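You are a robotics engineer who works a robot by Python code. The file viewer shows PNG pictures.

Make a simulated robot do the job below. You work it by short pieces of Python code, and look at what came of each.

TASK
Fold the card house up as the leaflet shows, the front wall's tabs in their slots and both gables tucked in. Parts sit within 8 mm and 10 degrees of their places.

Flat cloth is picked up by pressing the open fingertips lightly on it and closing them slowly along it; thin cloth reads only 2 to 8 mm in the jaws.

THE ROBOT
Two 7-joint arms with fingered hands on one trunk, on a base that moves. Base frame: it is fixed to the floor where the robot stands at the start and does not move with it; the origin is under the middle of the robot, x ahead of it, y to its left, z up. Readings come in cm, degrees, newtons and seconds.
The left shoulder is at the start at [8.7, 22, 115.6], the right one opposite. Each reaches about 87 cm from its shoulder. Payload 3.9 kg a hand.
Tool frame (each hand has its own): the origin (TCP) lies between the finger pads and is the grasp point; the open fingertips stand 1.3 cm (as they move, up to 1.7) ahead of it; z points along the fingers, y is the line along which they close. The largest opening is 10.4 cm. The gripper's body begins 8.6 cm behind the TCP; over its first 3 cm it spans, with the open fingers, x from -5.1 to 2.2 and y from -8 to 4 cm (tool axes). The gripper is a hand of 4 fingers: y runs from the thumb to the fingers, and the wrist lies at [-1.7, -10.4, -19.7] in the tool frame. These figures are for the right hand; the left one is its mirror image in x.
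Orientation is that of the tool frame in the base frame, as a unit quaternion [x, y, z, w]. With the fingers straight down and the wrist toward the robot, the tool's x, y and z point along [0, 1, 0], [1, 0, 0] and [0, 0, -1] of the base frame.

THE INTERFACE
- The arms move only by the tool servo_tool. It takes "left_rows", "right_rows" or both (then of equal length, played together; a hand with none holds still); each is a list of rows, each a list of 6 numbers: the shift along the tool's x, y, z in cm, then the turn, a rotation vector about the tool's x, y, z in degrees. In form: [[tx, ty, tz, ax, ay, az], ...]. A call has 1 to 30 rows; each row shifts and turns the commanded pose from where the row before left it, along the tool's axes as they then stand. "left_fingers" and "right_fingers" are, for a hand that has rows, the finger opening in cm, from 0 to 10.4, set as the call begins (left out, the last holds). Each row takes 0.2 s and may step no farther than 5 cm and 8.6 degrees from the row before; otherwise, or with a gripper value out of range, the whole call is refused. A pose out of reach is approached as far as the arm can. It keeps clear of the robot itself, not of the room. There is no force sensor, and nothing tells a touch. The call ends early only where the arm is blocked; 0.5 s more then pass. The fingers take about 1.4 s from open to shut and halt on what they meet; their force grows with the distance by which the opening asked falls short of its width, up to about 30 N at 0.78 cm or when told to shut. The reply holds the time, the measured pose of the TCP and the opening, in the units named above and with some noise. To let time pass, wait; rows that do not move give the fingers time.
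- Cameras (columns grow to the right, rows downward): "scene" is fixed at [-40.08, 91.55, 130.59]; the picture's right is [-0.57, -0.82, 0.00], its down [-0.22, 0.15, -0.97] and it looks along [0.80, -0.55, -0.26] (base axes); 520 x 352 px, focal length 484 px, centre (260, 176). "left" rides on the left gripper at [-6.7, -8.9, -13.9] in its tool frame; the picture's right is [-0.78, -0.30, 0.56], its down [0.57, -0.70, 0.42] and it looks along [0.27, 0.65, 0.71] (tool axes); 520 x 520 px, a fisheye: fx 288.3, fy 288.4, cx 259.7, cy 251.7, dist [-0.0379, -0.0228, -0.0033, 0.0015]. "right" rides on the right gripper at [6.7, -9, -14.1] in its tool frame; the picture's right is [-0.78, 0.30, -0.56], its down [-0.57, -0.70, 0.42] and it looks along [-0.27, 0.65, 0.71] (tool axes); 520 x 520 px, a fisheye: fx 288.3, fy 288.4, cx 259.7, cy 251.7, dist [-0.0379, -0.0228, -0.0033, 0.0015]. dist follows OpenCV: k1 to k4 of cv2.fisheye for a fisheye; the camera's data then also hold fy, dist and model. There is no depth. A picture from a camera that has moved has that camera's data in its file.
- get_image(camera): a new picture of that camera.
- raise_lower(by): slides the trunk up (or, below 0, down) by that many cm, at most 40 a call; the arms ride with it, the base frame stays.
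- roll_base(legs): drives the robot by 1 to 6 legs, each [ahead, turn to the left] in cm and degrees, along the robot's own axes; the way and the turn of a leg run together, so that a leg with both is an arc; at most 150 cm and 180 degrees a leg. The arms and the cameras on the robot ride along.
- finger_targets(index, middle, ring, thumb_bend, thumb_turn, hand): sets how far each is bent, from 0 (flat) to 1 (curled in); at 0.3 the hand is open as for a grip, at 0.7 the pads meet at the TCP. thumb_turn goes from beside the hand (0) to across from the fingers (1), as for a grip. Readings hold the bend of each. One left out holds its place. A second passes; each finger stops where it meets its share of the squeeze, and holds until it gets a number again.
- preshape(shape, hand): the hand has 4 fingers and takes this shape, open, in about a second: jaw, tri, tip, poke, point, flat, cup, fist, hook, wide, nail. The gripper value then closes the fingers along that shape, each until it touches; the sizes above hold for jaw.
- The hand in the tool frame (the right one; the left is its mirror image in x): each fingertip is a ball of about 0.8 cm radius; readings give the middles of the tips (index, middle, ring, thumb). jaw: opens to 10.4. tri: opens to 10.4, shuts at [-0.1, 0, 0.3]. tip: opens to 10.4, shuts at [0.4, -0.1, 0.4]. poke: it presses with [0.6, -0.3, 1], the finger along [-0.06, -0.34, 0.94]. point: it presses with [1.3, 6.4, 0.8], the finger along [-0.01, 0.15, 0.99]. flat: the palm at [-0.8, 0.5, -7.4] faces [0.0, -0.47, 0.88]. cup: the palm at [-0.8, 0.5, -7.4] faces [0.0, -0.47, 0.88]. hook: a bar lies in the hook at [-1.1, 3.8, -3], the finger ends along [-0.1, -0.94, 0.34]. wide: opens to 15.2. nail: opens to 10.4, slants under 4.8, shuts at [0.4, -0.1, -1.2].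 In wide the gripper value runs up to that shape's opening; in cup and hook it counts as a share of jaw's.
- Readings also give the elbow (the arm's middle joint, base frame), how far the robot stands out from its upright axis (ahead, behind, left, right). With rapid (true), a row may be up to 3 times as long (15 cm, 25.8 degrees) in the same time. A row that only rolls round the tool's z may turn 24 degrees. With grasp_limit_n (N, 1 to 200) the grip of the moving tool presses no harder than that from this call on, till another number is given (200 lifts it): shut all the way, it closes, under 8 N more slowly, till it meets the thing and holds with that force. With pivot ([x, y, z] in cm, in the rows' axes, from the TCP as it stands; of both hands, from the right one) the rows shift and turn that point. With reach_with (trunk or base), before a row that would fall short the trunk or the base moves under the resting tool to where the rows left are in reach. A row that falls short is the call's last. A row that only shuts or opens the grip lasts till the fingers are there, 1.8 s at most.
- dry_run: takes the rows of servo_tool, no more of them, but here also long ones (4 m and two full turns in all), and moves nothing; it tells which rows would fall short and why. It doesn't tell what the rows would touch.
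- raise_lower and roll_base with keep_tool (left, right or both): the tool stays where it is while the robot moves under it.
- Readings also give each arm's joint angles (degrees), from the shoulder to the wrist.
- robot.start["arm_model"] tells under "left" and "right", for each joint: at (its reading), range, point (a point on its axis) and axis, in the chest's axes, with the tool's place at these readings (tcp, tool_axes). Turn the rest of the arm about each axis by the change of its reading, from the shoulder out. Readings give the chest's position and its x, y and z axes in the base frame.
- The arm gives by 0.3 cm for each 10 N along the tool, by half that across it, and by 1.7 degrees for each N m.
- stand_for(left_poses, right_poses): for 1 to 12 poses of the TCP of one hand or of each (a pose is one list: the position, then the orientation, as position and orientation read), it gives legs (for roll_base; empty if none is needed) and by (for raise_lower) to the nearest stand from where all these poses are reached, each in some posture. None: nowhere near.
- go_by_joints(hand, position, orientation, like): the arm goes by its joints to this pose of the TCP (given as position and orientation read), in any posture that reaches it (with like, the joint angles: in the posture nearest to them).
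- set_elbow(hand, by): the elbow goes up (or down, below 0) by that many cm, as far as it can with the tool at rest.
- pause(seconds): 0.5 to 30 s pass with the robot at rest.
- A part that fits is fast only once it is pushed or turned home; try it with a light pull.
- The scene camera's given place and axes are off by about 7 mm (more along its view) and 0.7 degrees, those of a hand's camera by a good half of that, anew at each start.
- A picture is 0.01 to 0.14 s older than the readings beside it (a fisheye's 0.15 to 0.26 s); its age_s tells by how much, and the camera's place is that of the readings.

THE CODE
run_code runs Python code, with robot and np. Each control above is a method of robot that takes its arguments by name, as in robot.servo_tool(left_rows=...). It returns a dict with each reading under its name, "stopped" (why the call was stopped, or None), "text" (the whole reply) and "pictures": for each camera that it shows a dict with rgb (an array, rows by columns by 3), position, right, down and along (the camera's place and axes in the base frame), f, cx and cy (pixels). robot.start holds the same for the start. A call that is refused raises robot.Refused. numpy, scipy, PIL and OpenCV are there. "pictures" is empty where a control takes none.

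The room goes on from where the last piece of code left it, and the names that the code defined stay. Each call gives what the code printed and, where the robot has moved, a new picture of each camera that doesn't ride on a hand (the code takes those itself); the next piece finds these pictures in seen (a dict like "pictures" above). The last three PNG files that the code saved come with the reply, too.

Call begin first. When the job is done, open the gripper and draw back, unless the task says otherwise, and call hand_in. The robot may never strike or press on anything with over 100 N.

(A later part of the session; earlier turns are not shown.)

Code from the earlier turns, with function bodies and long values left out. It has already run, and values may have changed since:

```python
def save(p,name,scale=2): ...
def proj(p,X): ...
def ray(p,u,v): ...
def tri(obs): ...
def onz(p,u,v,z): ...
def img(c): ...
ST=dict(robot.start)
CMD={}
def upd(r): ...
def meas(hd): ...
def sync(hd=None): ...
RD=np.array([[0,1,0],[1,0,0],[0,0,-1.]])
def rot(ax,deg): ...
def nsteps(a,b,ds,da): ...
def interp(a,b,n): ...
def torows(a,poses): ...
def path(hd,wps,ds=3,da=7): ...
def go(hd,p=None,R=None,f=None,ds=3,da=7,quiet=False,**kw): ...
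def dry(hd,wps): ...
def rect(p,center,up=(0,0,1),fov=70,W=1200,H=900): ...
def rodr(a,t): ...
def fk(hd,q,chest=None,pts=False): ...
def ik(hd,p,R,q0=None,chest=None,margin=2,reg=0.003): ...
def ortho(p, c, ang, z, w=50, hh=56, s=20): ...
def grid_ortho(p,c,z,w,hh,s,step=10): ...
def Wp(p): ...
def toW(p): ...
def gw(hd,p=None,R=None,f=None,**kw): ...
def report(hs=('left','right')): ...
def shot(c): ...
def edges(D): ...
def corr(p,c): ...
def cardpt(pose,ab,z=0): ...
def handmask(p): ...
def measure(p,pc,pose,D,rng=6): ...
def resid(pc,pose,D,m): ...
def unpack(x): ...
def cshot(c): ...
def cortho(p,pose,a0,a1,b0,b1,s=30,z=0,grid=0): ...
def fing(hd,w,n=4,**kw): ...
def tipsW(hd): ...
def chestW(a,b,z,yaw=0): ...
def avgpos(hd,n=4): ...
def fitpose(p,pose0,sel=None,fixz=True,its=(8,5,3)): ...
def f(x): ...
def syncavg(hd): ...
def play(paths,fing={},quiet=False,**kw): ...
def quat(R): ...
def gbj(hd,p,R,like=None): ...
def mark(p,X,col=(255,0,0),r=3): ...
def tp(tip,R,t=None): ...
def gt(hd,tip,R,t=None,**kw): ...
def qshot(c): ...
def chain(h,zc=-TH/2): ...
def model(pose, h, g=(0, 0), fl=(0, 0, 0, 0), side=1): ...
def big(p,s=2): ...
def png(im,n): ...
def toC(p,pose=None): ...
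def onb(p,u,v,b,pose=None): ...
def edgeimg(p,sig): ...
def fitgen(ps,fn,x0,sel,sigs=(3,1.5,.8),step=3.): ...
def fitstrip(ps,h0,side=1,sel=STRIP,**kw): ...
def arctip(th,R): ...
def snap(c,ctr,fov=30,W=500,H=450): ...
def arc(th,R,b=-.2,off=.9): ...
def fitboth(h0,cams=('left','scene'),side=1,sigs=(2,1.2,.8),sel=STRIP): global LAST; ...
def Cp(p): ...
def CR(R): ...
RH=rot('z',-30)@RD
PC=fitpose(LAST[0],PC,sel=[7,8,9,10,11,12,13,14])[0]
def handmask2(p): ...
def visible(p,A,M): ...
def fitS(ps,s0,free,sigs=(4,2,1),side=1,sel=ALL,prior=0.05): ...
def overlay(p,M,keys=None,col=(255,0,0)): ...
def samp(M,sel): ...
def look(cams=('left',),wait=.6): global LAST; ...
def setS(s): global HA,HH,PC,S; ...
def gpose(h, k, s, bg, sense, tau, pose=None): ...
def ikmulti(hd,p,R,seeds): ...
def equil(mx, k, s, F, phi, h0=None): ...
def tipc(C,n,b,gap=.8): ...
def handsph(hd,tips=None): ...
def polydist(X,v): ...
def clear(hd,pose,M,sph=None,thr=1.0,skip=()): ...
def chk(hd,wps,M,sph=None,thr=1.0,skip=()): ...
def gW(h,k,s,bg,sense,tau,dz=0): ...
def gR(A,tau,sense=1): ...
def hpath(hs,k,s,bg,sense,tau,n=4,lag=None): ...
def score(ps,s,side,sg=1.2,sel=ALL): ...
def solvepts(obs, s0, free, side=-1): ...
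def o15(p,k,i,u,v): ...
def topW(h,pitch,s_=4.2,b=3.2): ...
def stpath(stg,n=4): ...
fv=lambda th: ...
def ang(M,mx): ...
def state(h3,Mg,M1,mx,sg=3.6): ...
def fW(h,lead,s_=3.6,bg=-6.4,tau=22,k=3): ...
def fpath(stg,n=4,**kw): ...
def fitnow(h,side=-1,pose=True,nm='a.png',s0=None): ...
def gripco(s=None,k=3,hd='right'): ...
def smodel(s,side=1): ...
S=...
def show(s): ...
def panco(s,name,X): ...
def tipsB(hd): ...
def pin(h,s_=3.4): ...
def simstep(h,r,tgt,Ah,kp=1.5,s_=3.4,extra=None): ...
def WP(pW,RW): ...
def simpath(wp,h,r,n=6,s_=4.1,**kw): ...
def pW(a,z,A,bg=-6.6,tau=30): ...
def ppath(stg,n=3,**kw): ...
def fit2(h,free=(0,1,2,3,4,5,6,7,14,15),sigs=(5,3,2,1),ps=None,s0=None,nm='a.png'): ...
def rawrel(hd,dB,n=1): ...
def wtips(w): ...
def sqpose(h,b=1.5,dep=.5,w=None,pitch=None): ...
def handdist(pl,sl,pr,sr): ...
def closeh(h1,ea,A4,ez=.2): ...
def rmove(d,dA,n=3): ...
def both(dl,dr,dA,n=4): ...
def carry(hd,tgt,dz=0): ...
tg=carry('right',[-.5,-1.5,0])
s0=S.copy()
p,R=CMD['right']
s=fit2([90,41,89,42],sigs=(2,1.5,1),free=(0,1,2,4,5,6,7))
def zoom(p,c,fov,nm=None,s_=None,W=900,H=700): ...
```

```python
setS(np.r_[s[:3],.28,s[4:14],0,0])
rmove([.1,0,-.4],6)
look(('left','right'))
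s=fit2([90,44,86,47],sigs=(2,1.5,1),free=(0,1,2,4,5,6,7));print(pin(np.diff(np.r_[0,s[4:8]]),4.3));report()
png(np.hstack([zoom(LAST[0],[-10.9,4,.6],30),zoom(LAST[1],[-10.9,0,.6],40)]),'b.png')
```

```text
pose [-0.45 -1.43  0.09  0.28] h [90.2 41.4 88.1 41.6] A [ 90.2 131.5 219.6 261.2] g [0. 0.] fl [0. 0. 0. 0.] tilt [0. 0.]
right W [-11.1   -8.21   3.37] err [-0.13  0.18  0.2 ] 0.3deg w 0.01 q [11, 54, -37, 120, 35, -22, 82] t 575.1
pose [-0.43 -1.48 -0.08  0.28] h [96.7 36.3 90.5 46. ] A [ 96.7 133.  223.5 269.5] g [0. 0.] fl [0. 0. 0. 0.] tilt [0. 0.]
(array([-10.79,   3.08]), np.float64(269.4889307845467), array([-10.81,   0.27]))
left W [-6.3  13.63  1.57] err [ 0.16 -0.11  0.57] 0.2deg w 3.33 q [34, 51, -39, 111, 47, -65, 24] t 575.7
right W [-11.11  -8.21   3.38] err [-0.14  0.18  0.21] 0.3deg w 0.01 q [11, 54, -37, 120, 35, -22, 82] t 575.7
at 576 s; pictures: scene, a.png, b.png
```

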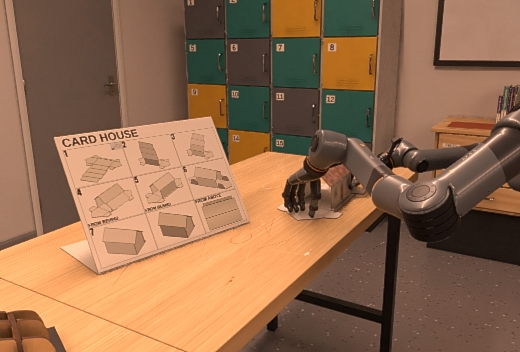

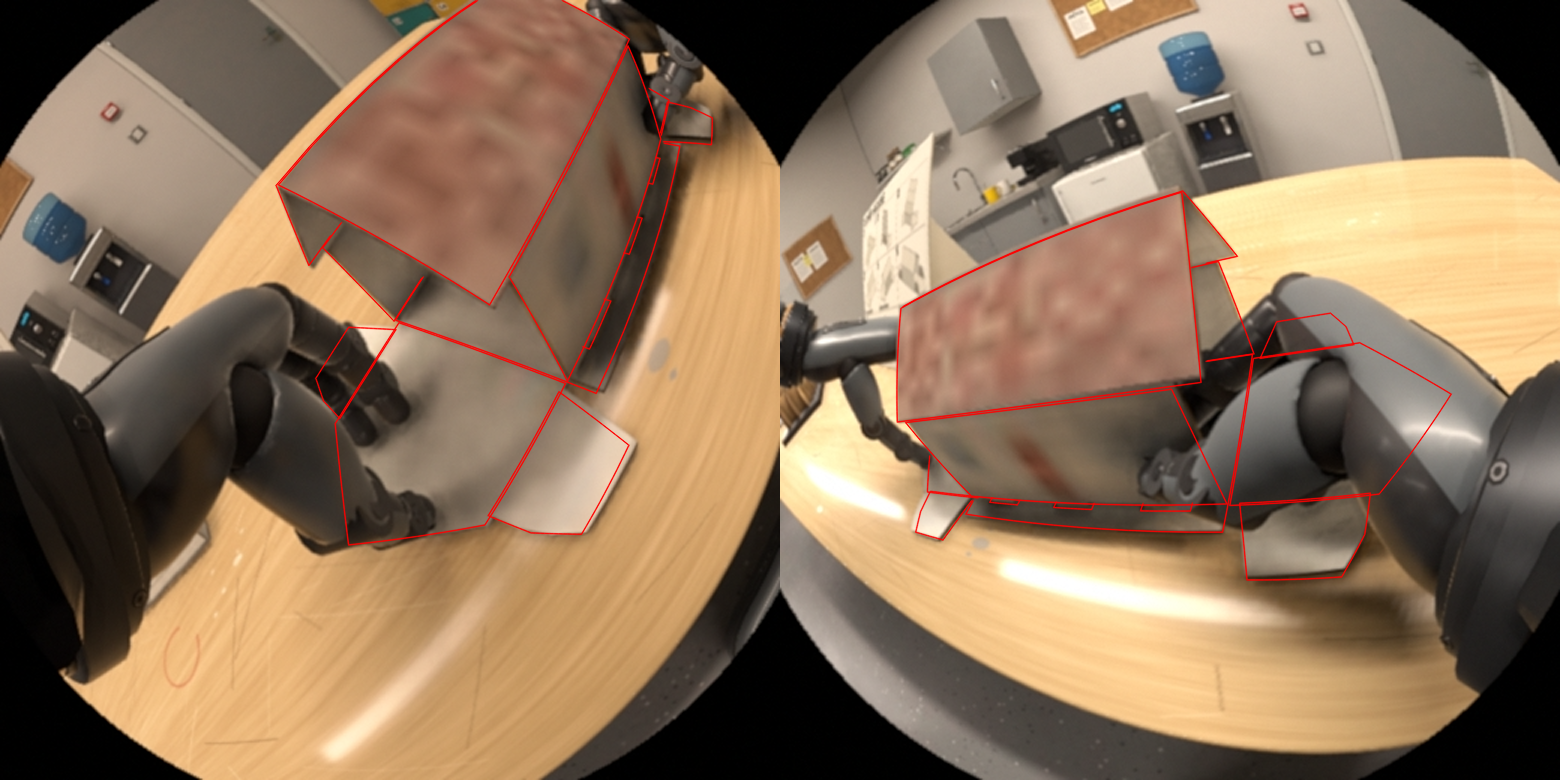

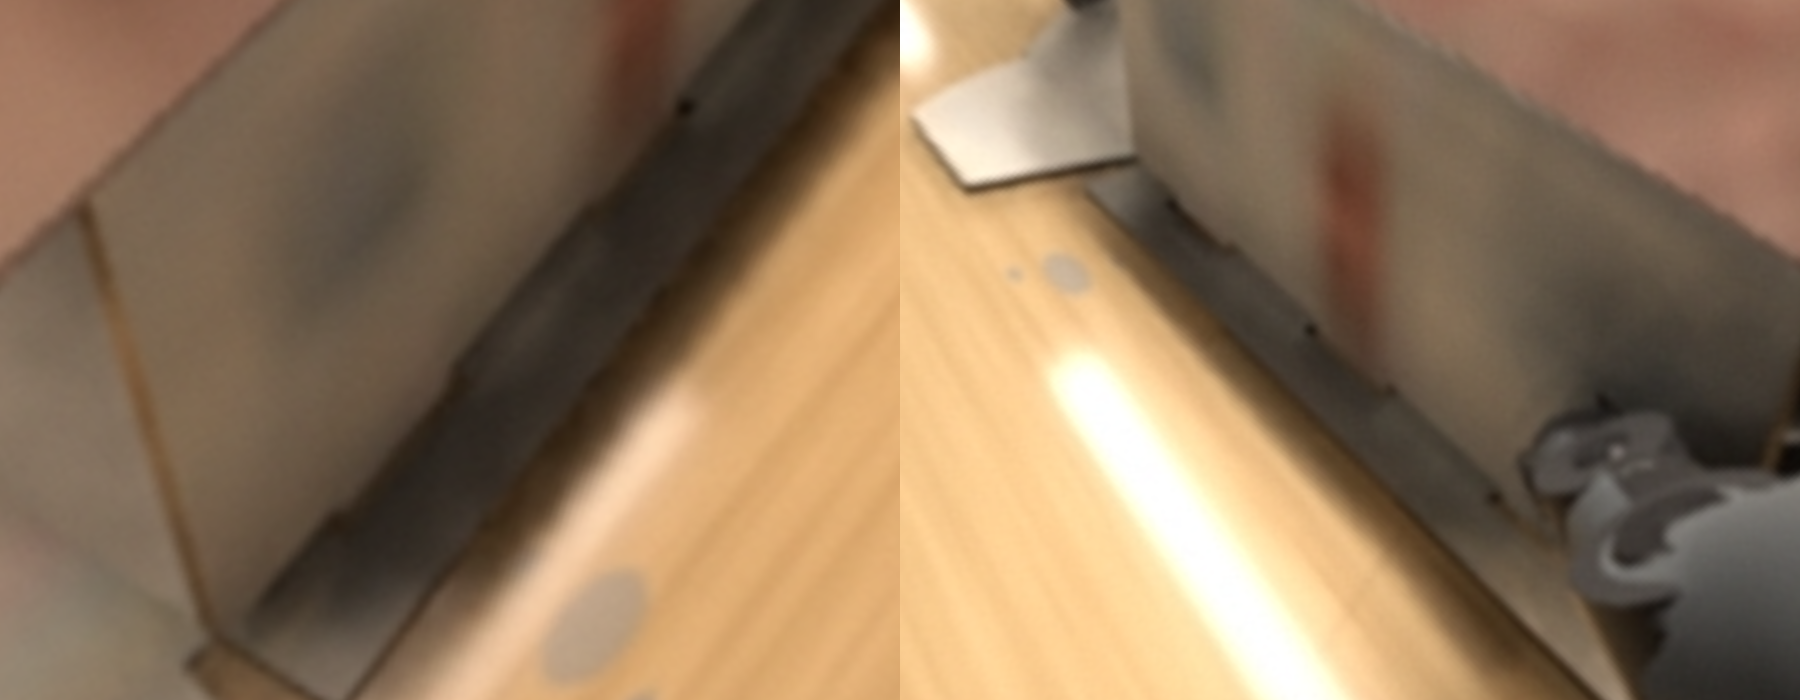

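```python
def avgpos(hd,n=5):
    P=[]
    for i in range(n):
        upd(robot.pause(seconds=.5));P.append(toW(meas(hd)[0]))
    return np.mean(P,0).round(2)
print(avgpos('right',3))
for i in range(3):
    rmove([0,0,-.22],0);print(avgpos('right',3),toW(CMD['right'][0]).round(2))
look(('left','right'))
s=fit2([95,40,88,48],sigs=(2,1.5,1),free=(0,1,2,4,5,6,7));print(pin(np.diff(np.r_[0,s[4:8]]),4.3));report()
png(np.hstack([zoom(LAST[0],[-10.9,4,.6],30),zoom(LAST[1],[-10.9,0,.6],40)]),'b.png')
```

```text
[-11.1   -8.21   3.38]
right W [-11.14  -8.33   3.11] err [-0.18  0.07  0.16] 0.2deg w 0.01 q [11, 54, -37, 119, 35, -22, 82] t 577.9
[-11.14  -8.33   3.1 ] [-10.97  -8.39   2.95]
right W [-11.17  -8.39   2.99] err [-0.2  -0.    0.26] 0.2deg w 0.01 q [11, 54, -37, 119, 35, -22, 82] t 580.0
[-11.18  -8.39   2.94] [-10.97  -8.39   2.73]
right W [-11.06  -8.26   2.96] err [-0.09  0.14  0.45] 0.2deg w 0.01 q [11, 54, -38, 119, 35, -22, 82] t 582.2
[-11.07  -8.25   2.95] [-10.97  -8.39   2.51]
pose [-0.44 -1.42  0.45  0.28] h [95.4 40.7 88.7 48.8] A [ 95.4 136.1 224.8 273.6] g [0. 0.] fl [0. 0. 0. 0.] tilt [0. 0.]
(array([-10.49,   2.72]), np.float64(273.60992216499966), array([-10.31,  -0.09]))
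left W [-6.49 13.67  1.57] err [-0.03 -0.07  0.57] 0.1deg w 3.53 q [34, 51, -39, 111, 47, -65, 24] t 584.4
right W [-11.07  -8.25   2.95] err [-0.1   0.14  0.44] 0.1deg w 0.01 q [11, 54, -38, 119, 35, -22, 82] t 584.4
at 584 s; pictures: scene, a.png, b.png
```

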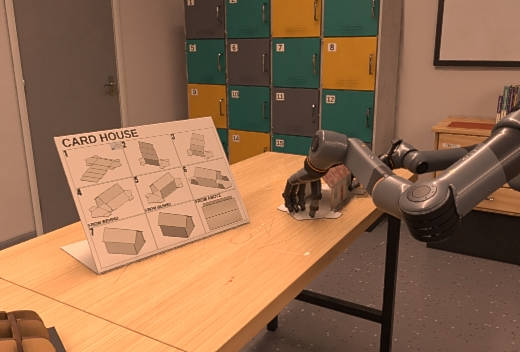

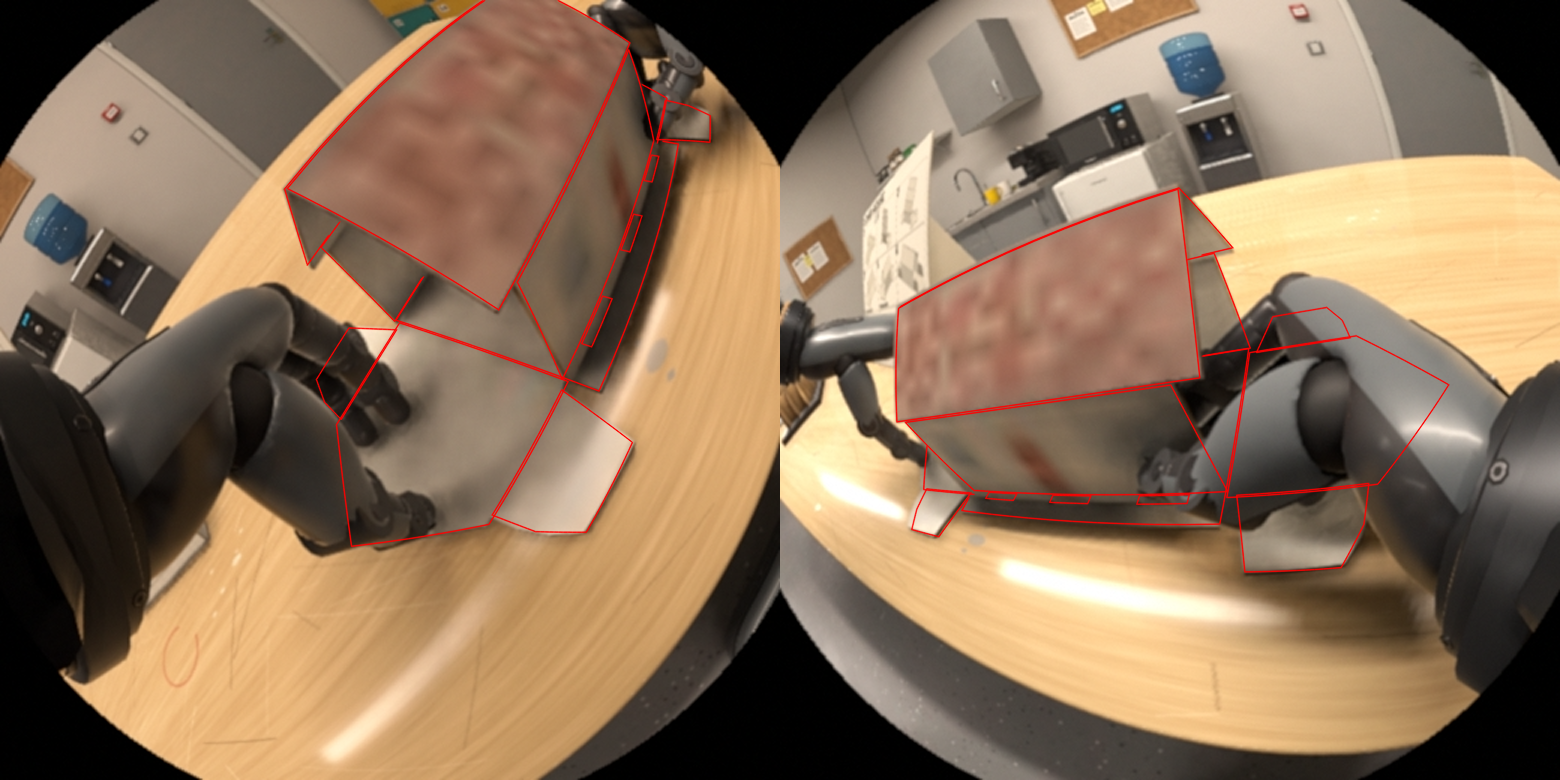

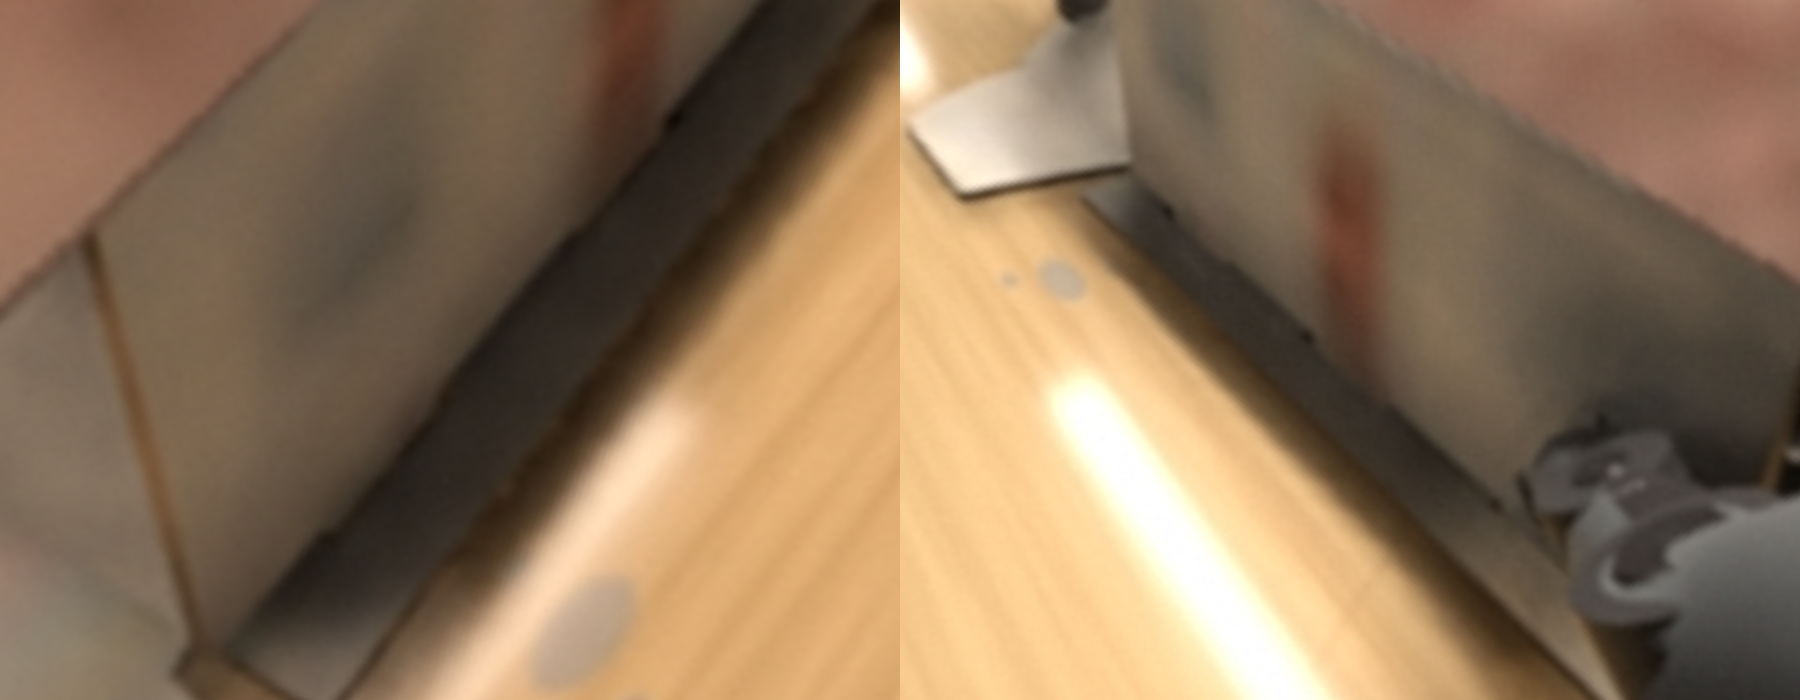

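```python
rmove([0,0,-.2],-3)
upd(robot.pause(seconds=.5))
rmove([0,0,.45],0)
fing('right',2.6,6)
look(('left','right'),wait=1.5)
s=fit2([93,42,88,46],sigs=(2,1.5,1),free=(0,1,2,4,5,6,7));print(pin(np.diff(np.r_[0,s[4:8]]),4.3));report()
png(np.hstack([zoom(LAST[0],[-10.9,4,.6],30),zoom(LAST[1],[-10.9,0,.6],40)]),'b.png')
```

```text
right W [-11.06  -8.26   2.94] err [-0.1   0.14  0.63] 0.2deg w 0.01 q [13, 55, -38, 119, 38, -24, 83] t 585.0
right W [-11.06  -8.25   2.98] err [-0.1   0.15  0.22] 0.1deg w 0.01 q [13, 55, -38, 119, 38, -24, 83] t 586.1
pose [-0.52 -1.38  0.62  0.28] h [93.8 41.7 87.3 49.7] A [ 93.8 135.5 222.8 272.5] g [0. 0.] fl [0. 0. 0. 0.] tilt [0. 0.]
(array([-10.5 ,   2.96]), np.float64(272.4838252315687), array([-10.38,   0.15]))
left W [-6.62 13.67  1.54] err [-0.16 -0.07  0.54] 0.3deg w 3.62 q [34, 51, -39, 111, 47, -65, 24] t 590.3
right W [-11.16  -8.24   2.96] err [-0.21  0.16  0.2 ] 0.1deg w 2.65 q [13, 55, -38, 119, 38, -24, 83] t 590.3
at 590 s; pictures: scene, a.png, b.png
```

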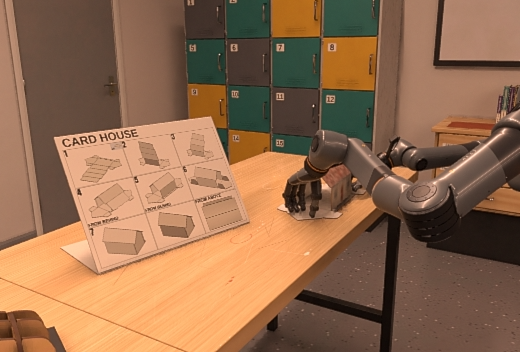

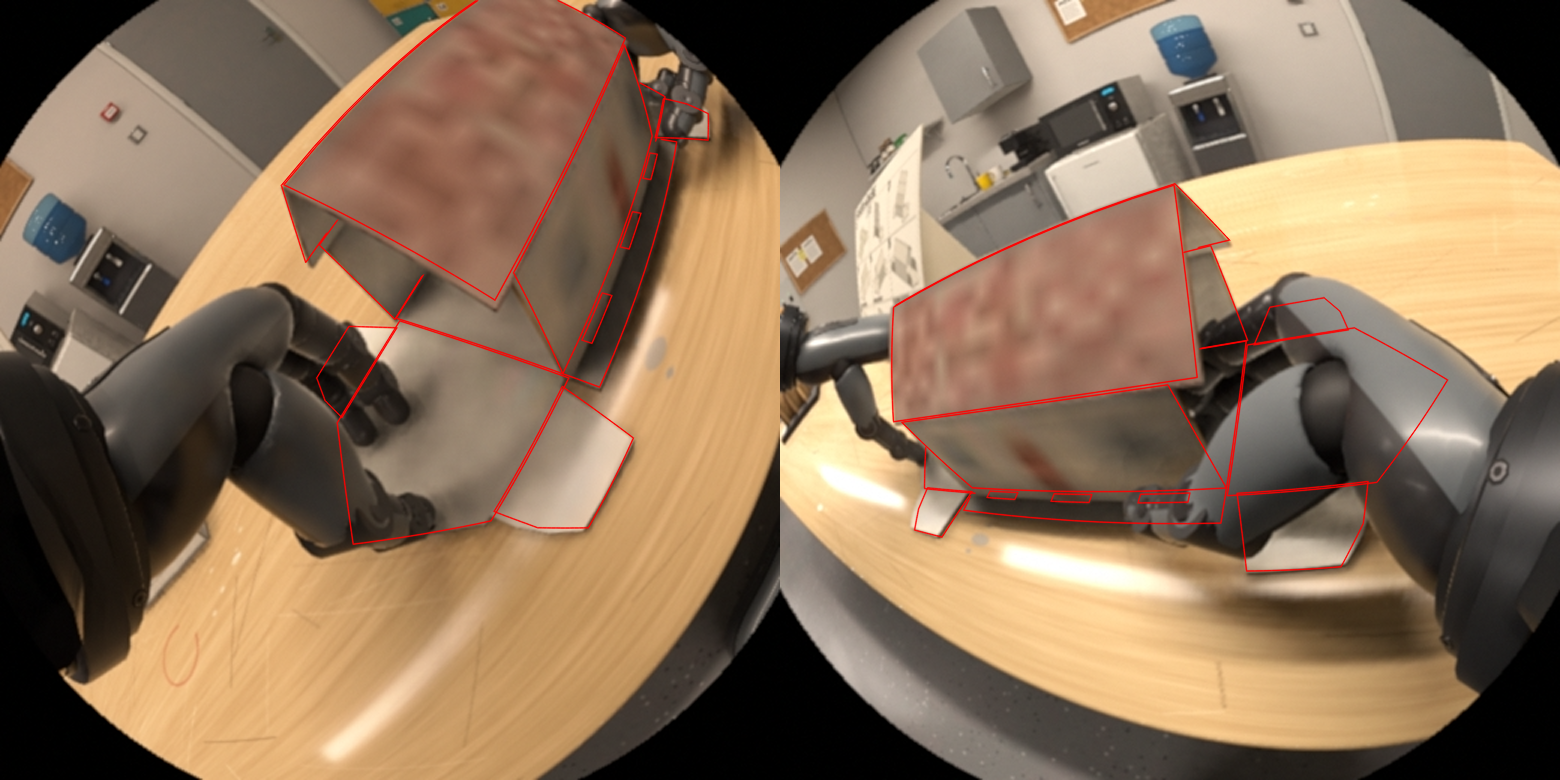

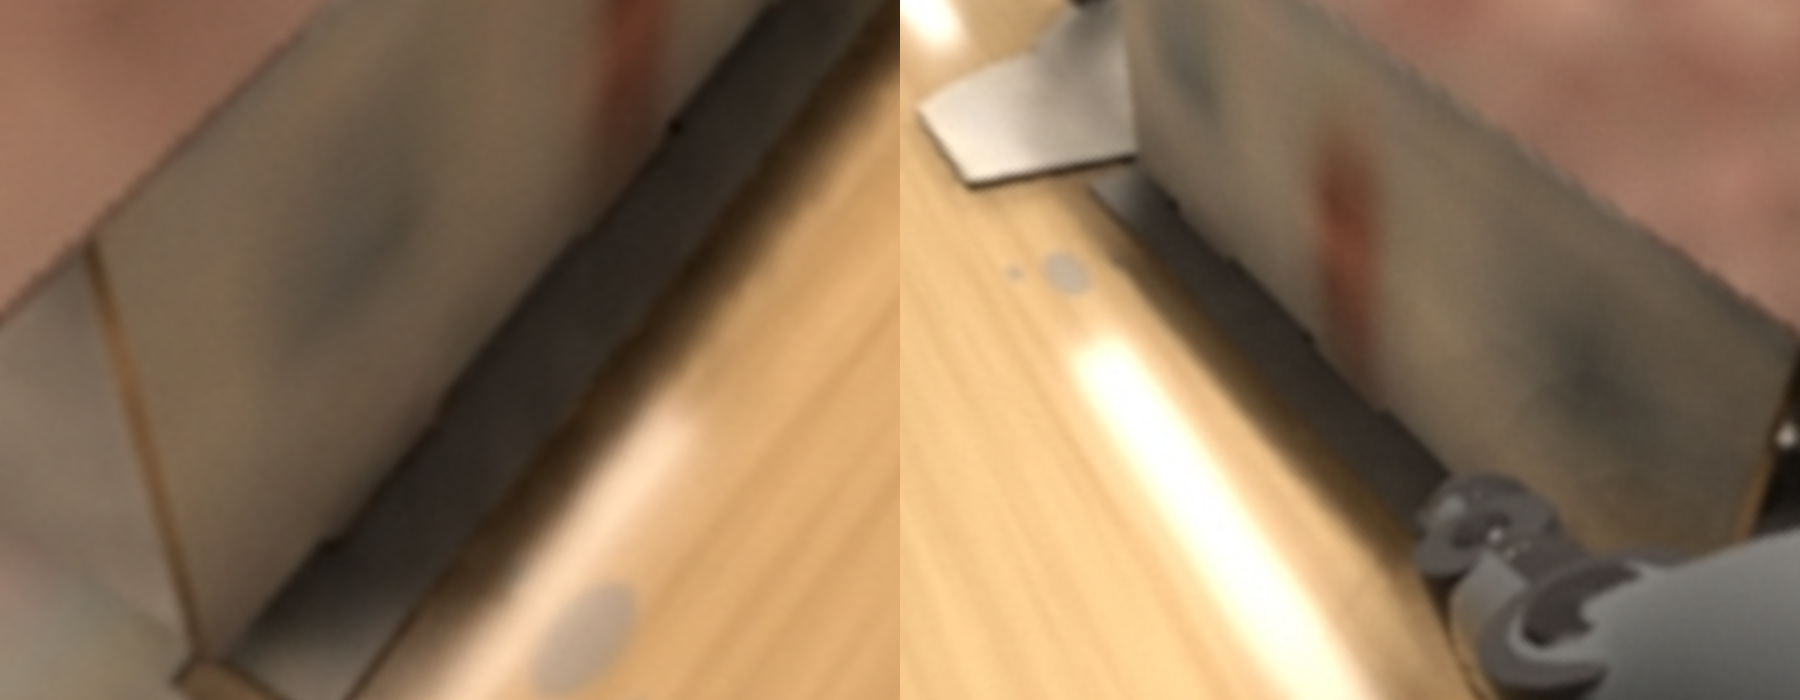

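```python
fing('right',0,6,grasp_limit_n=30)
rmove([0,0,.6],0)
look(('left','right'),wait=.8)
s=fit2([93,42,87,48],sigs=(2,1.5,1),free=(0,1,2,3,4,5,6,7,8,14,15));print(pin(np.diff(np.r_[0,s[4:8]]),4.3));report()
png(np.hstack([zoom(LAST[0],[-10.9,4,.6],30),zoom(LAST[1],[-10.9,0,.6],40)]),'b.png')
```

```text
right W [-11.14  -8.25   3.71] err [-0.18  0.14  0.35] 0.2deg w 0.0 q [13, 55, -38, 120, 38, -25, 83] t 593.7
pose [-0.4  -1.41  0.92  0.16] h [88.6 46.2 86.3 41.3] A [ 88.6 134.8 221.1 262.4] g [-1.  0.] fl [0. 0. 0. 0.] tilt [1.5 0.1]
(array([-10.7 ,   3.24]), np.float64(262.37069269579024), array([-11.08,   0.45]))
left W [-6.46 13.47  1.64] err [-0.   -0.28  0.64] 0.1deg w 3.46 q [34, 51, -39, 111, 47, -65, 24] t 594.5
right W [-11.14  -8.25   3.72] err [-0.18  0.14  0.36] 0.1deg w 0.0 q [13, 55, -38, 120, 38, -25, 83] t 594.5
at 595 s; pictures: scene, a.png, b.png
```

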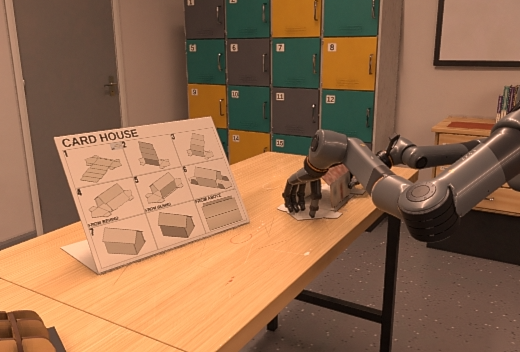

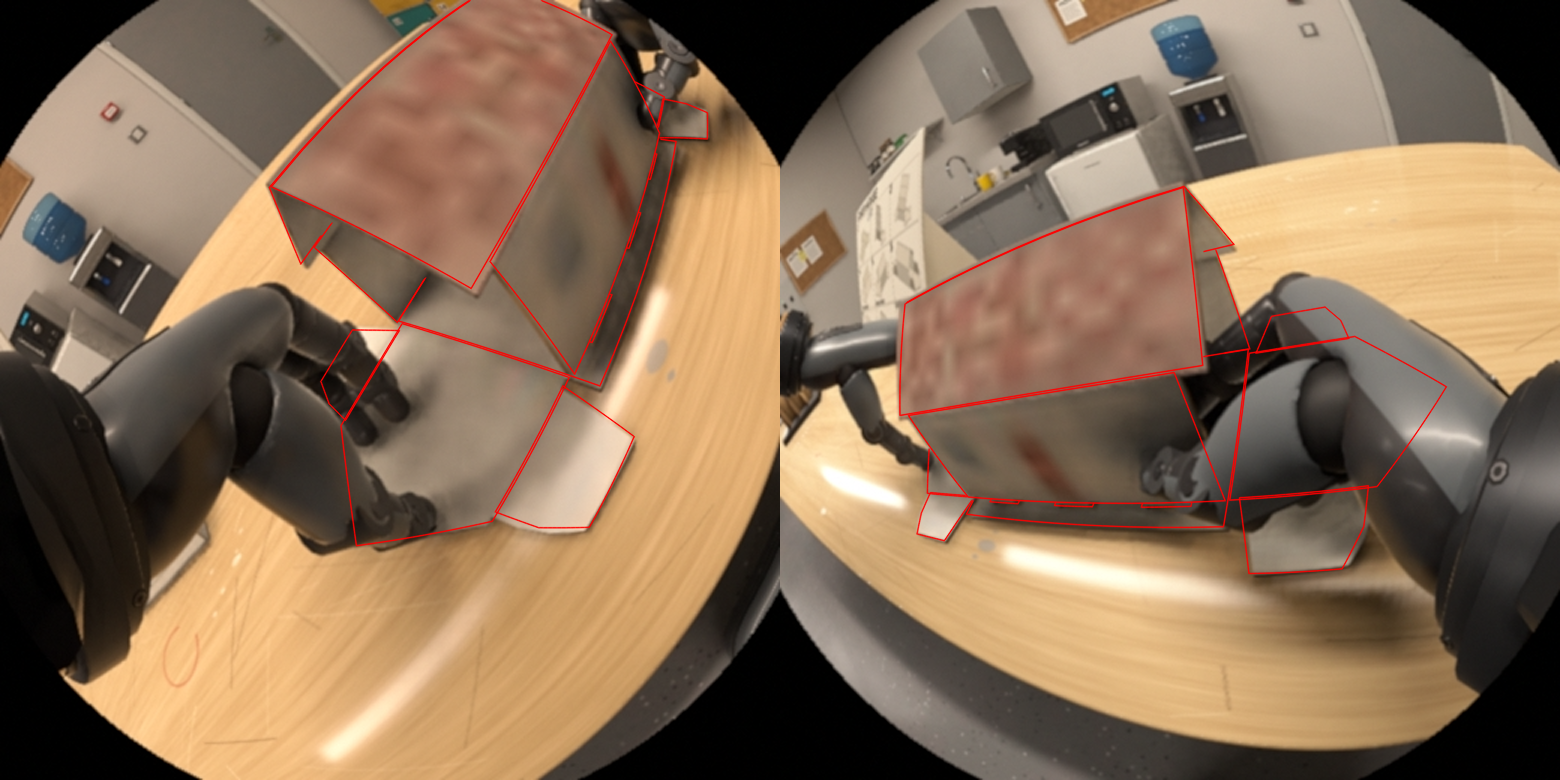

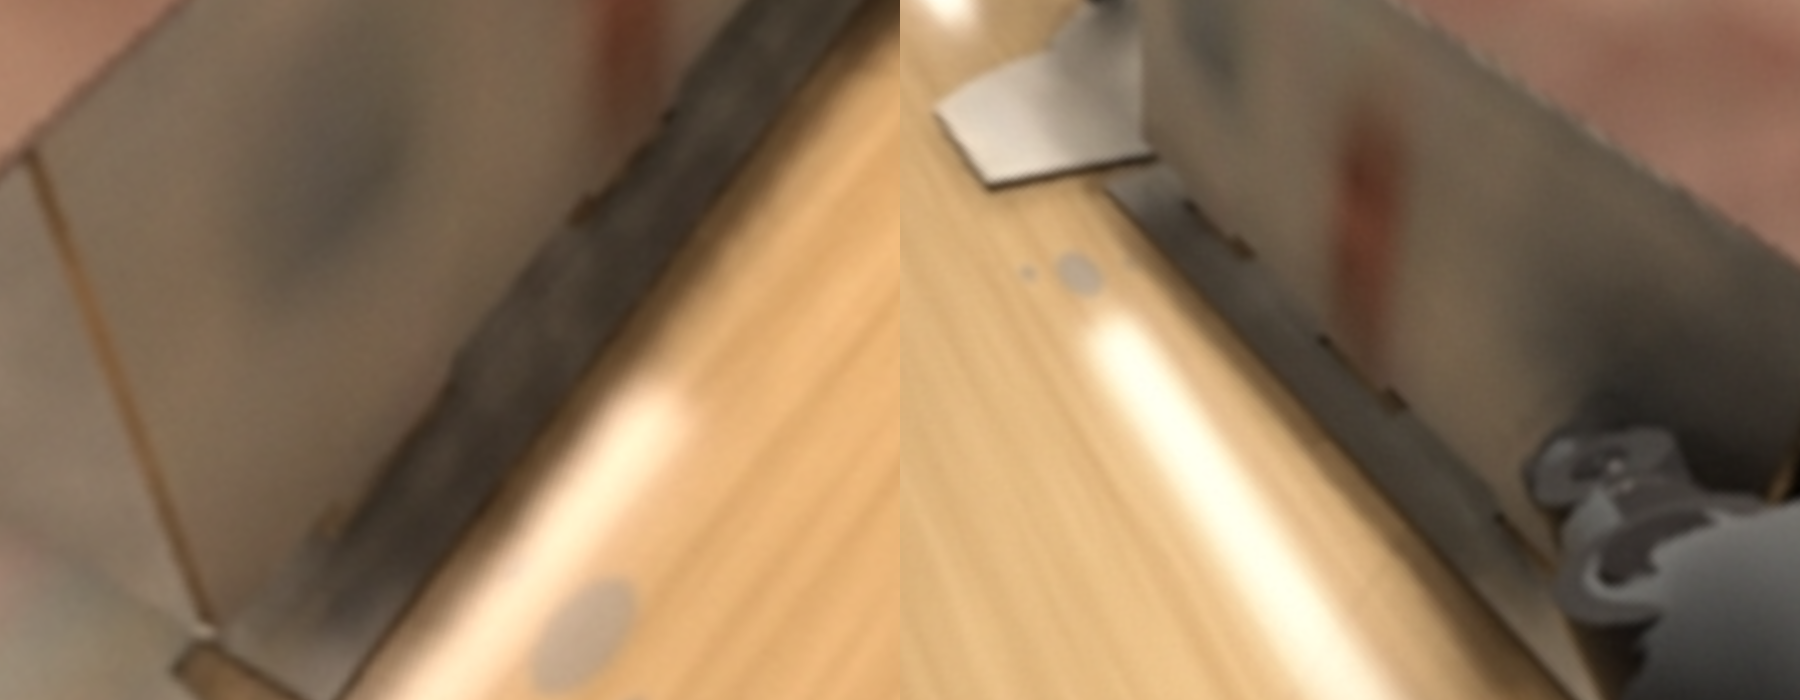

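```python
rmove([0,0,0],3)
for dz in (-.3,-.3,-.25):
    rmove([0,0,dz],0)
print(avgpos('right',2),toW(CMD['right'][0]).round(2))
look(('left','right'),wait=.5)
png(np.hstack([zoom(LAST[0],[-10.9,4,.6],30),zoom(LAST[1],[-10.9,0,.6],40)]),'b.png')
```

```text
right W [-11.13  -8.26   3.56] err [-0.17  0.13  0.2 ] 0.3deg w 0.0 q [11, 54, -37, 120, 36, -23, 82] t 595.2
right W [-11.21  -8.27   3.31] err [-0.25  0.13  0.25] 0.3deg w 0.0 q [11, 54, -37, 119, 36, -22, 82] t 595.9
right W [-11.07  -8.31   3.29] err [-0.1   0.08  0.53] 0.4deg w 0.0 q [11, 54, -37, 119, 35, -22, 82] t 596.6
right W [-11.03  -8.32   3.26] err [-0.06  0.07  0.75] 0.5deg w 0.0 q [11, 54, -38, 119, 36, -22, 82] t 597.1
[-11.04  -8.3    3.25] [-10.97  -8.39   2.51]
at 599 s; pictures: scene, b.png
```

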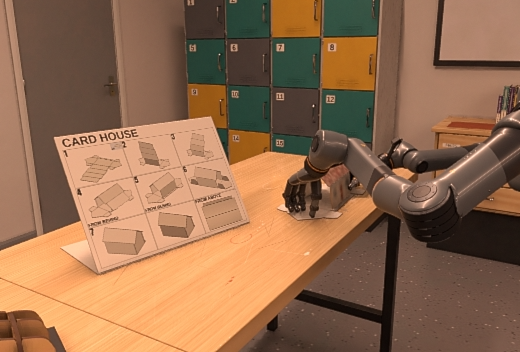

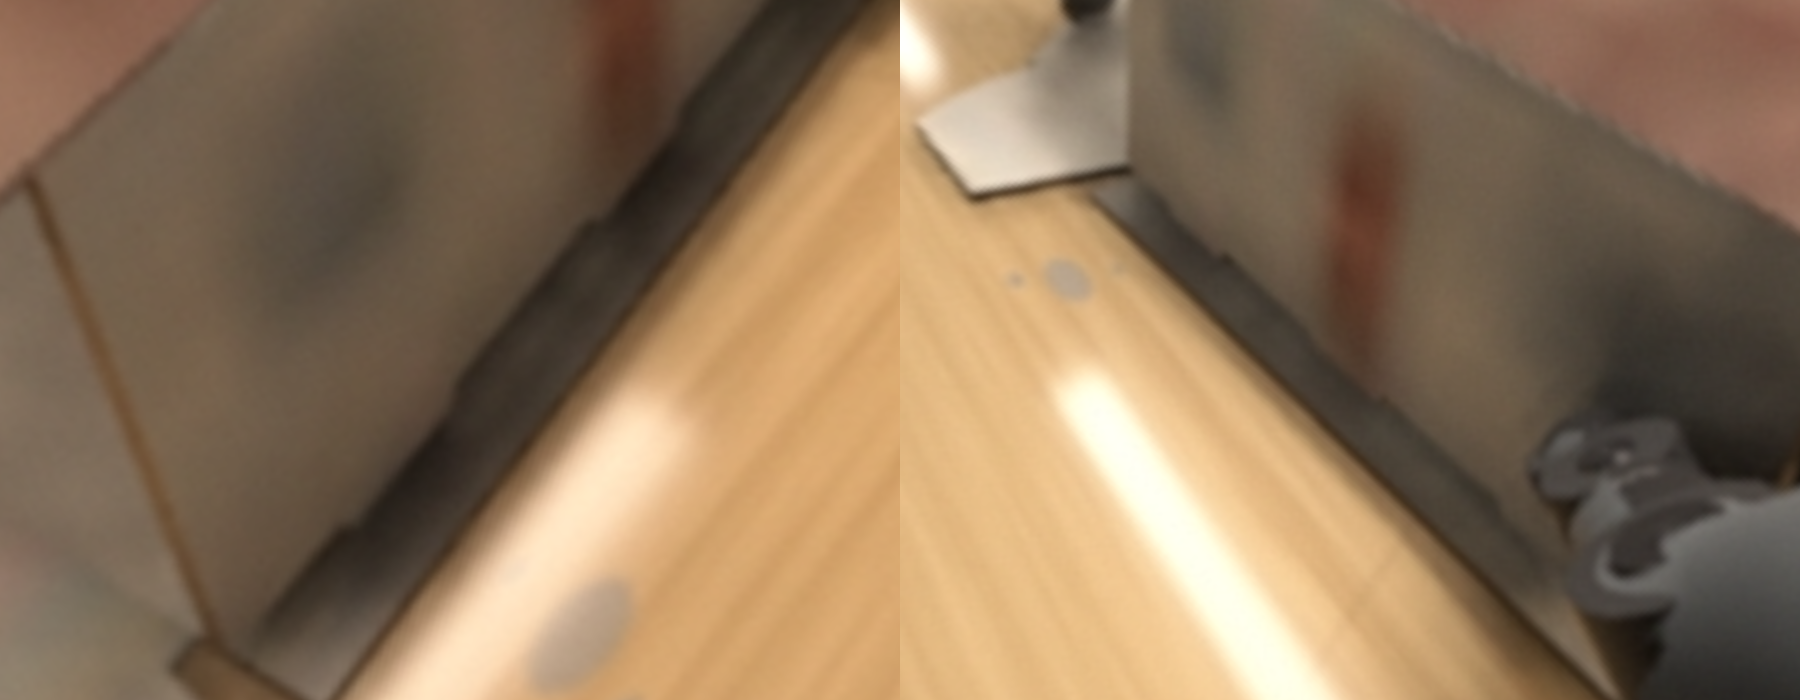

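```python
rmove([0,0,.7],0)
rmove([.22,0,0],1)
for dz in (-.25,-.2,-.2):
    rmove([0,0,dz],0)
print(avgpos('right',2),toW(CMD['right'][0]).round(2))
look(('left','right'),wait=.5)
png(np.hstack([zoom(LAST[0],[-10.9,4,.6],30),zoom(LAST[1],[-10.9,0,.6],40)]),'b.png')
```

```text
right W [-11.2   -8.25   3.38] err [-0.24  0.14  0.17] 0.5deg w 0.0 q [11, 54, -37, 119, 36, -22, 82] t 600.1
right W [-10.82  -8.38   3.39] err [-0.07  0.01  0.18] 0.4deg w 0.0 q [11, 54, -37, 119, 35, -21, 81] t 600.8
right W [-10.89  -8.34   3.16] err [-0.14  0.05  0.2 ] 0.4deg w 0.0 q [11, 54, -37, 118, 35, -21, 81] t 601.2
right W [-10.83  -8.46   3.06] err [-0.08 -0.07  0.3 ] 0.4deg w 0.0 q [11, 54, -37, 118, 35, -21, 81] t 601.6
right W [-10.92  -8.29   2.99] err [-0.17  0.1   0.43] 0.4deg w 0.0 q [11, 53, -38, 118, 35, -21, 81] t 602.3
[-10.92  -8.31   2.98] [-10.75  -8.39   2.56]
at 604 s; pictures: scene, b.png
```

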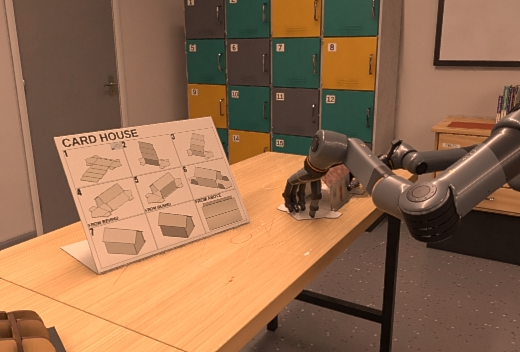

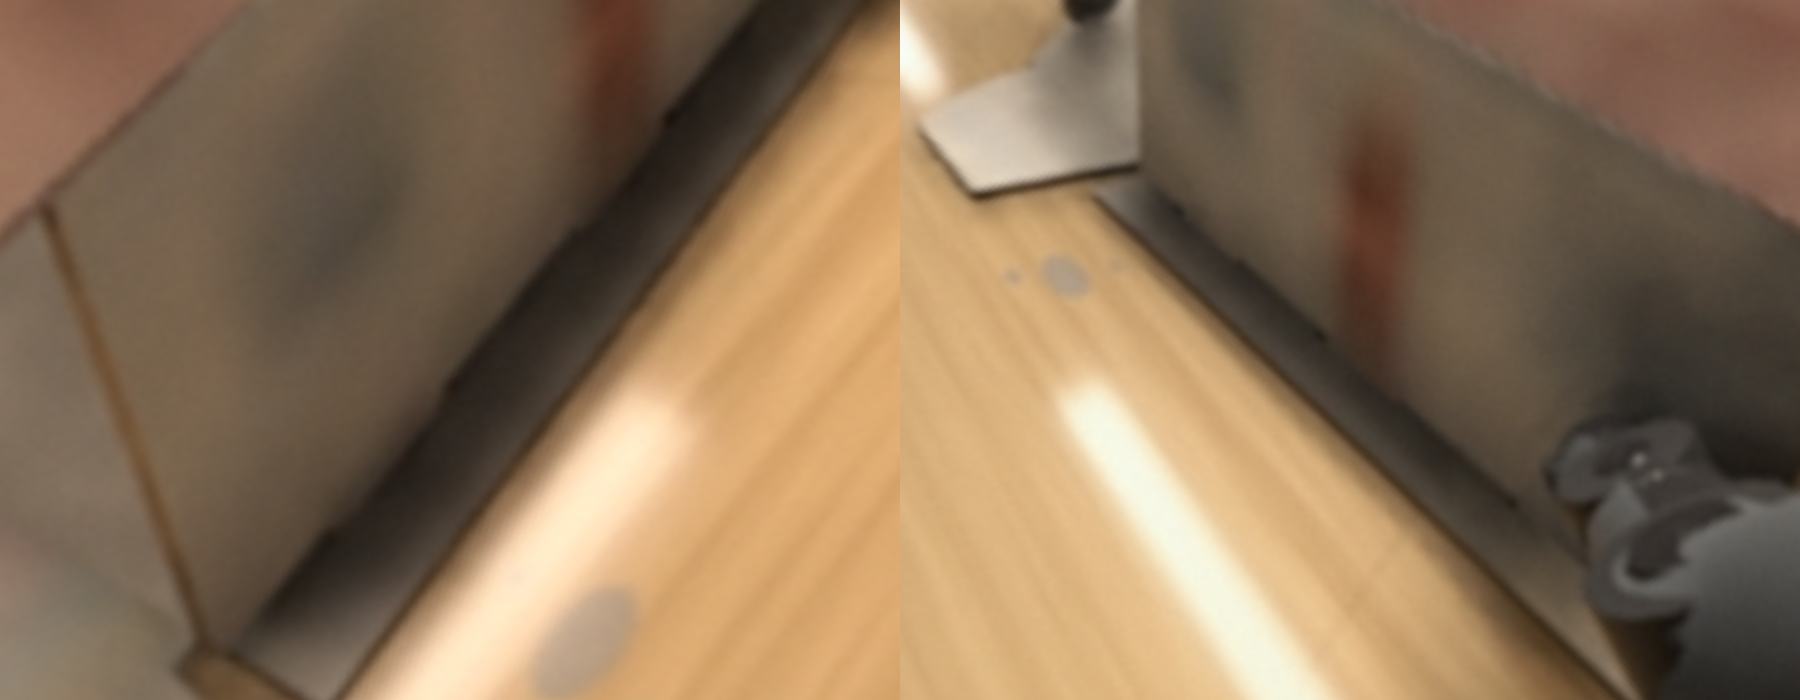

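```python
s=fit2([93,42,87,48],sigs=(2,1.5,1),free=(0,1,2,4,5,6,7));setS(np.r_[s[:3],.28,s[4:14],0,0])
gw('left',Cp([-5.8,15.5,4]),CR(RH),ds=.7)
gw('left',Cp([-5.8,16.5,11]),CR(RH))
fing('left',0,6,grasp_limit_n=30)
wps=[WP(Cp([-5.5,13,17]),CR(RD)),WP(Cp([-5.6,0,16]),CR(RD))]
chk('left',wps,smodel(S,0),thr=1.5)
print(handdist(WP(Cp([-5.6,0,11]),CR(RD)),handsph('left'),meas('right'),handsph('right')))
play({'left':path('left',wps)})
look(('left','right'))
s=fit2([93,42,87,48],sigs=(2,1.5,1),free=(0,1,2,4,5,6,7));P,A=chain(np.diff(np.r_[0,s[4:8]]),.15);print(P.round(2));print(ST['left_fingertips'])
```

```text
pose [-0.49 -1.42  1.28  0.28] h [88.8 47.1 87.6 43.8] A [ 88.8 135.9 223.5 267.3] g [0. 0.] fl [0. 0. 0. 0.] tilt [0. 0.]
pose [-0.49 -1.42  1.28  0.28] h [88.8 47.1 87.6 43.8] A [ 88.8 135.9 223.5 267.3] g [0. 0.] fl [0. 0. 0. 0.] tilt [0. 0.]
left W [-6.59 13.94  3.98] err [ 0.05 -0.01 -0.02] 0.1deg w 3.4 q [35, 52, -37, 113, 48, -68, 26] t 605.3
left W [-6.81 14.95 10.98] err [-0.15  0.   -0.02] 0.1deg w 3.4 q [39, 55, -32, 116, 56, -75, 25] t 606.9
clear {} ikerr 0.0 [  63.   29.  -49.  104.   35. -100.   69.]
(np.float64(8.2), 'indextip', 'index')
left W [-6.06 -1.62 15.85] err [ 0.02 -0.08 -0.15] 0.3deg w 0.0 q [64, 30, -50, 104, 36, -99, 70] t 611.8
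pose [-0.37 -1.3   0.94  0.28] h [92.4 41.6 93.  37.2] A [ 92.4 134.  227.  264.1] g [0. 0.] fl [0. 0. 0. 0.] tilt [0. 0.]
[[  0.15   0.15]
 [ -0.14   7.11]
 [ -5.12  12.28]
 [-10.01   7.03]
 [-10.71   0.23]]
[[-0.79, 0.43, 0.44], [1.15, 0.36, 0.25], [2.99, 0.51, 0.02], [0.14, -0.2, -0.01]]
at 612 s; pictures: scene, a.png
```

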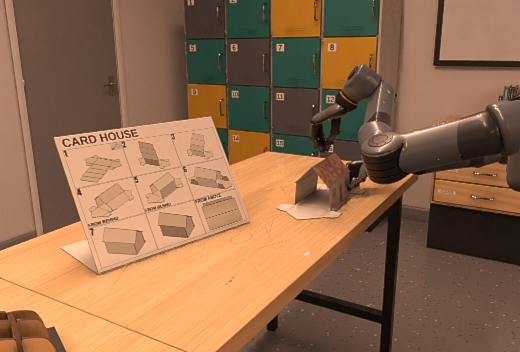

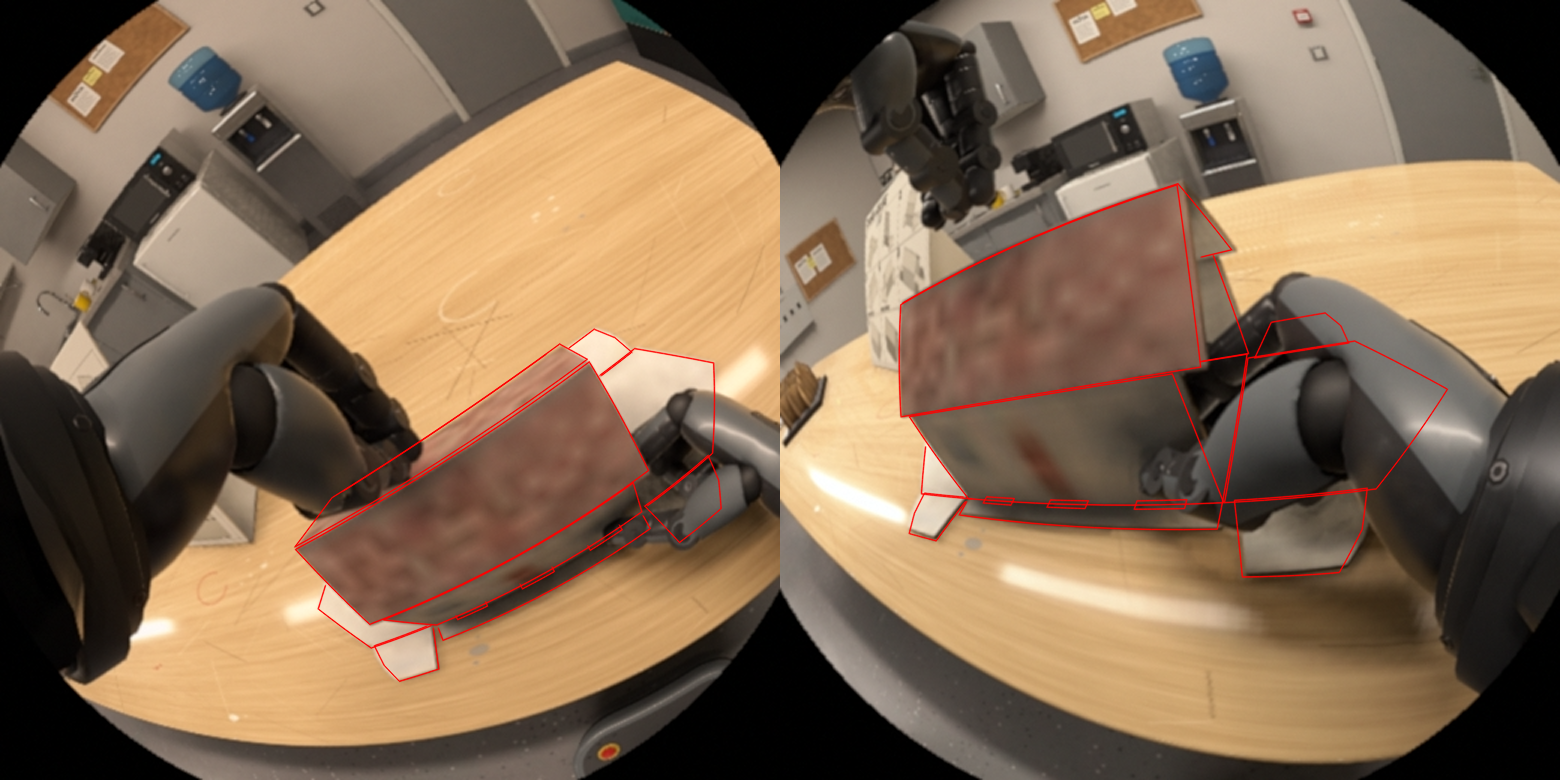

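```python
setS(np.r_[(s[:3]+S[:3])/2,.28,s[4:14],0,0])
fing('left',1.6,4);print(ST['left_fingertips'],ST['left_bend'])
gw('left',Cp([-5.25,0,13.2]),CR(RD),ds=1)
gw('left',Cp([-5.25,0,12.1]),CR(RD),ds=.3);print(ST['left_fingertips'],ST['left_bend'])
rmove([0,0,.25],0)
fing('right',3.0,6)
def campose(cW,RW,hd='right'):
    off=np.array([6.7 if hd=='right' else -6.7,-9,-14.]);return WP(np.array(cW,float)-RW@off,RW)
p,R=CMD['right'];back=(p-R[:,2]*7+[0,0,.5],R)
for yaw,pit in [(60,20),(75,25),(90,30),(60,40),(45,20)]:
    RW=CR(rot('z',yaw)@rot('y',-pit)@RD);ps=campose(Cp([-5.4,-32,15]),RW)
    print(yaw,pit,toC(toW(ps[0])).round(1),(RW@np.array([-.27,.65,.71])).round(2));chk('right',[back,ps],smodel(S,0),thr=1.0,skip=('front',))
```

```text
pose [-0.43 -1.36  1.11  0.28] h [92.4 41.6 93.  37.2] A [ 92.4 134.  227.  264.1] g [0. 0.] fl [0. 0. 0. 0.] tilt [0. 0.]
[[-0.79, 1.62, 0.41], [1.11, 1.59, 0.41], [3.07, 1.58, -0.03], [0.05, -1.69, 0.36]] [0.64, 0.64, 0.64, 0.64, 1.0]
left W [-5.66 -1.39 13.22] err [0.01 0.07 0.02] 0.3deg w 1.57 q [62, 30, -52, 103, 34, -96, 70] t 615.0
left W [-5.58 -1.38 12.34] err [0.1  0.08 0.24] 0.3deg w 1.63 q [61, 30, -53, 103, 33, -95, 70] t 616.3
[[-0.79, 1.62, 0.41], [1.11, 1.6, 0.34], [3.07, 1.58, -0.03], [0.05, -1.69, 0.36]] [0.64, 0.64, 0.64, 0.64, 1.0]
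right W [-10.95  -8.35   2.92] err [-0.2   0.05  0.11] 0.2deg w 0.0 q [11, 54, -38, 118, 34, -21, 82] t 616.9
60 20 [  7.  -23.9   4.6] [ 0.65  0.62 -0.44]
clear {'indextip-roof2': 0.7} ikerr 0.01 [ 57.  42. -27.  49. 103. -68. -64.]
75 25 [  4.7 -20.1   5.8] [ 0.48  0.8  -0.37]
clear {'indextip-roof2': 0.7} ikerr 0.01 [ 61.  36. -21.  39. 105. -82. -77.]
90 30 [  1.3 -17.2   7.1] [ 0.25  0.92 -0.29]
clear {'indextip-roof2': 0.7} ikerr 0.02 [ 67.  31. -16.  27. 105. -97. -88.]
60 40 [  8.3 -21.6   9.8] [ 0.7   0.71 -0.13]
clear {'indextip-roof2': 0.7} ikerr 0.01 [ 69.  50. -94.  38.  18.  61.  69.]
45 20 [  8.7 -27.4   4.6] [ 0.79  0.43 -0.44]
clear {'indextip-roof2': 0.7} ikerr 0.01 [ 53.  49. -34.  58. 103. -52. -50.]
at 620 s; pictures: scene
```

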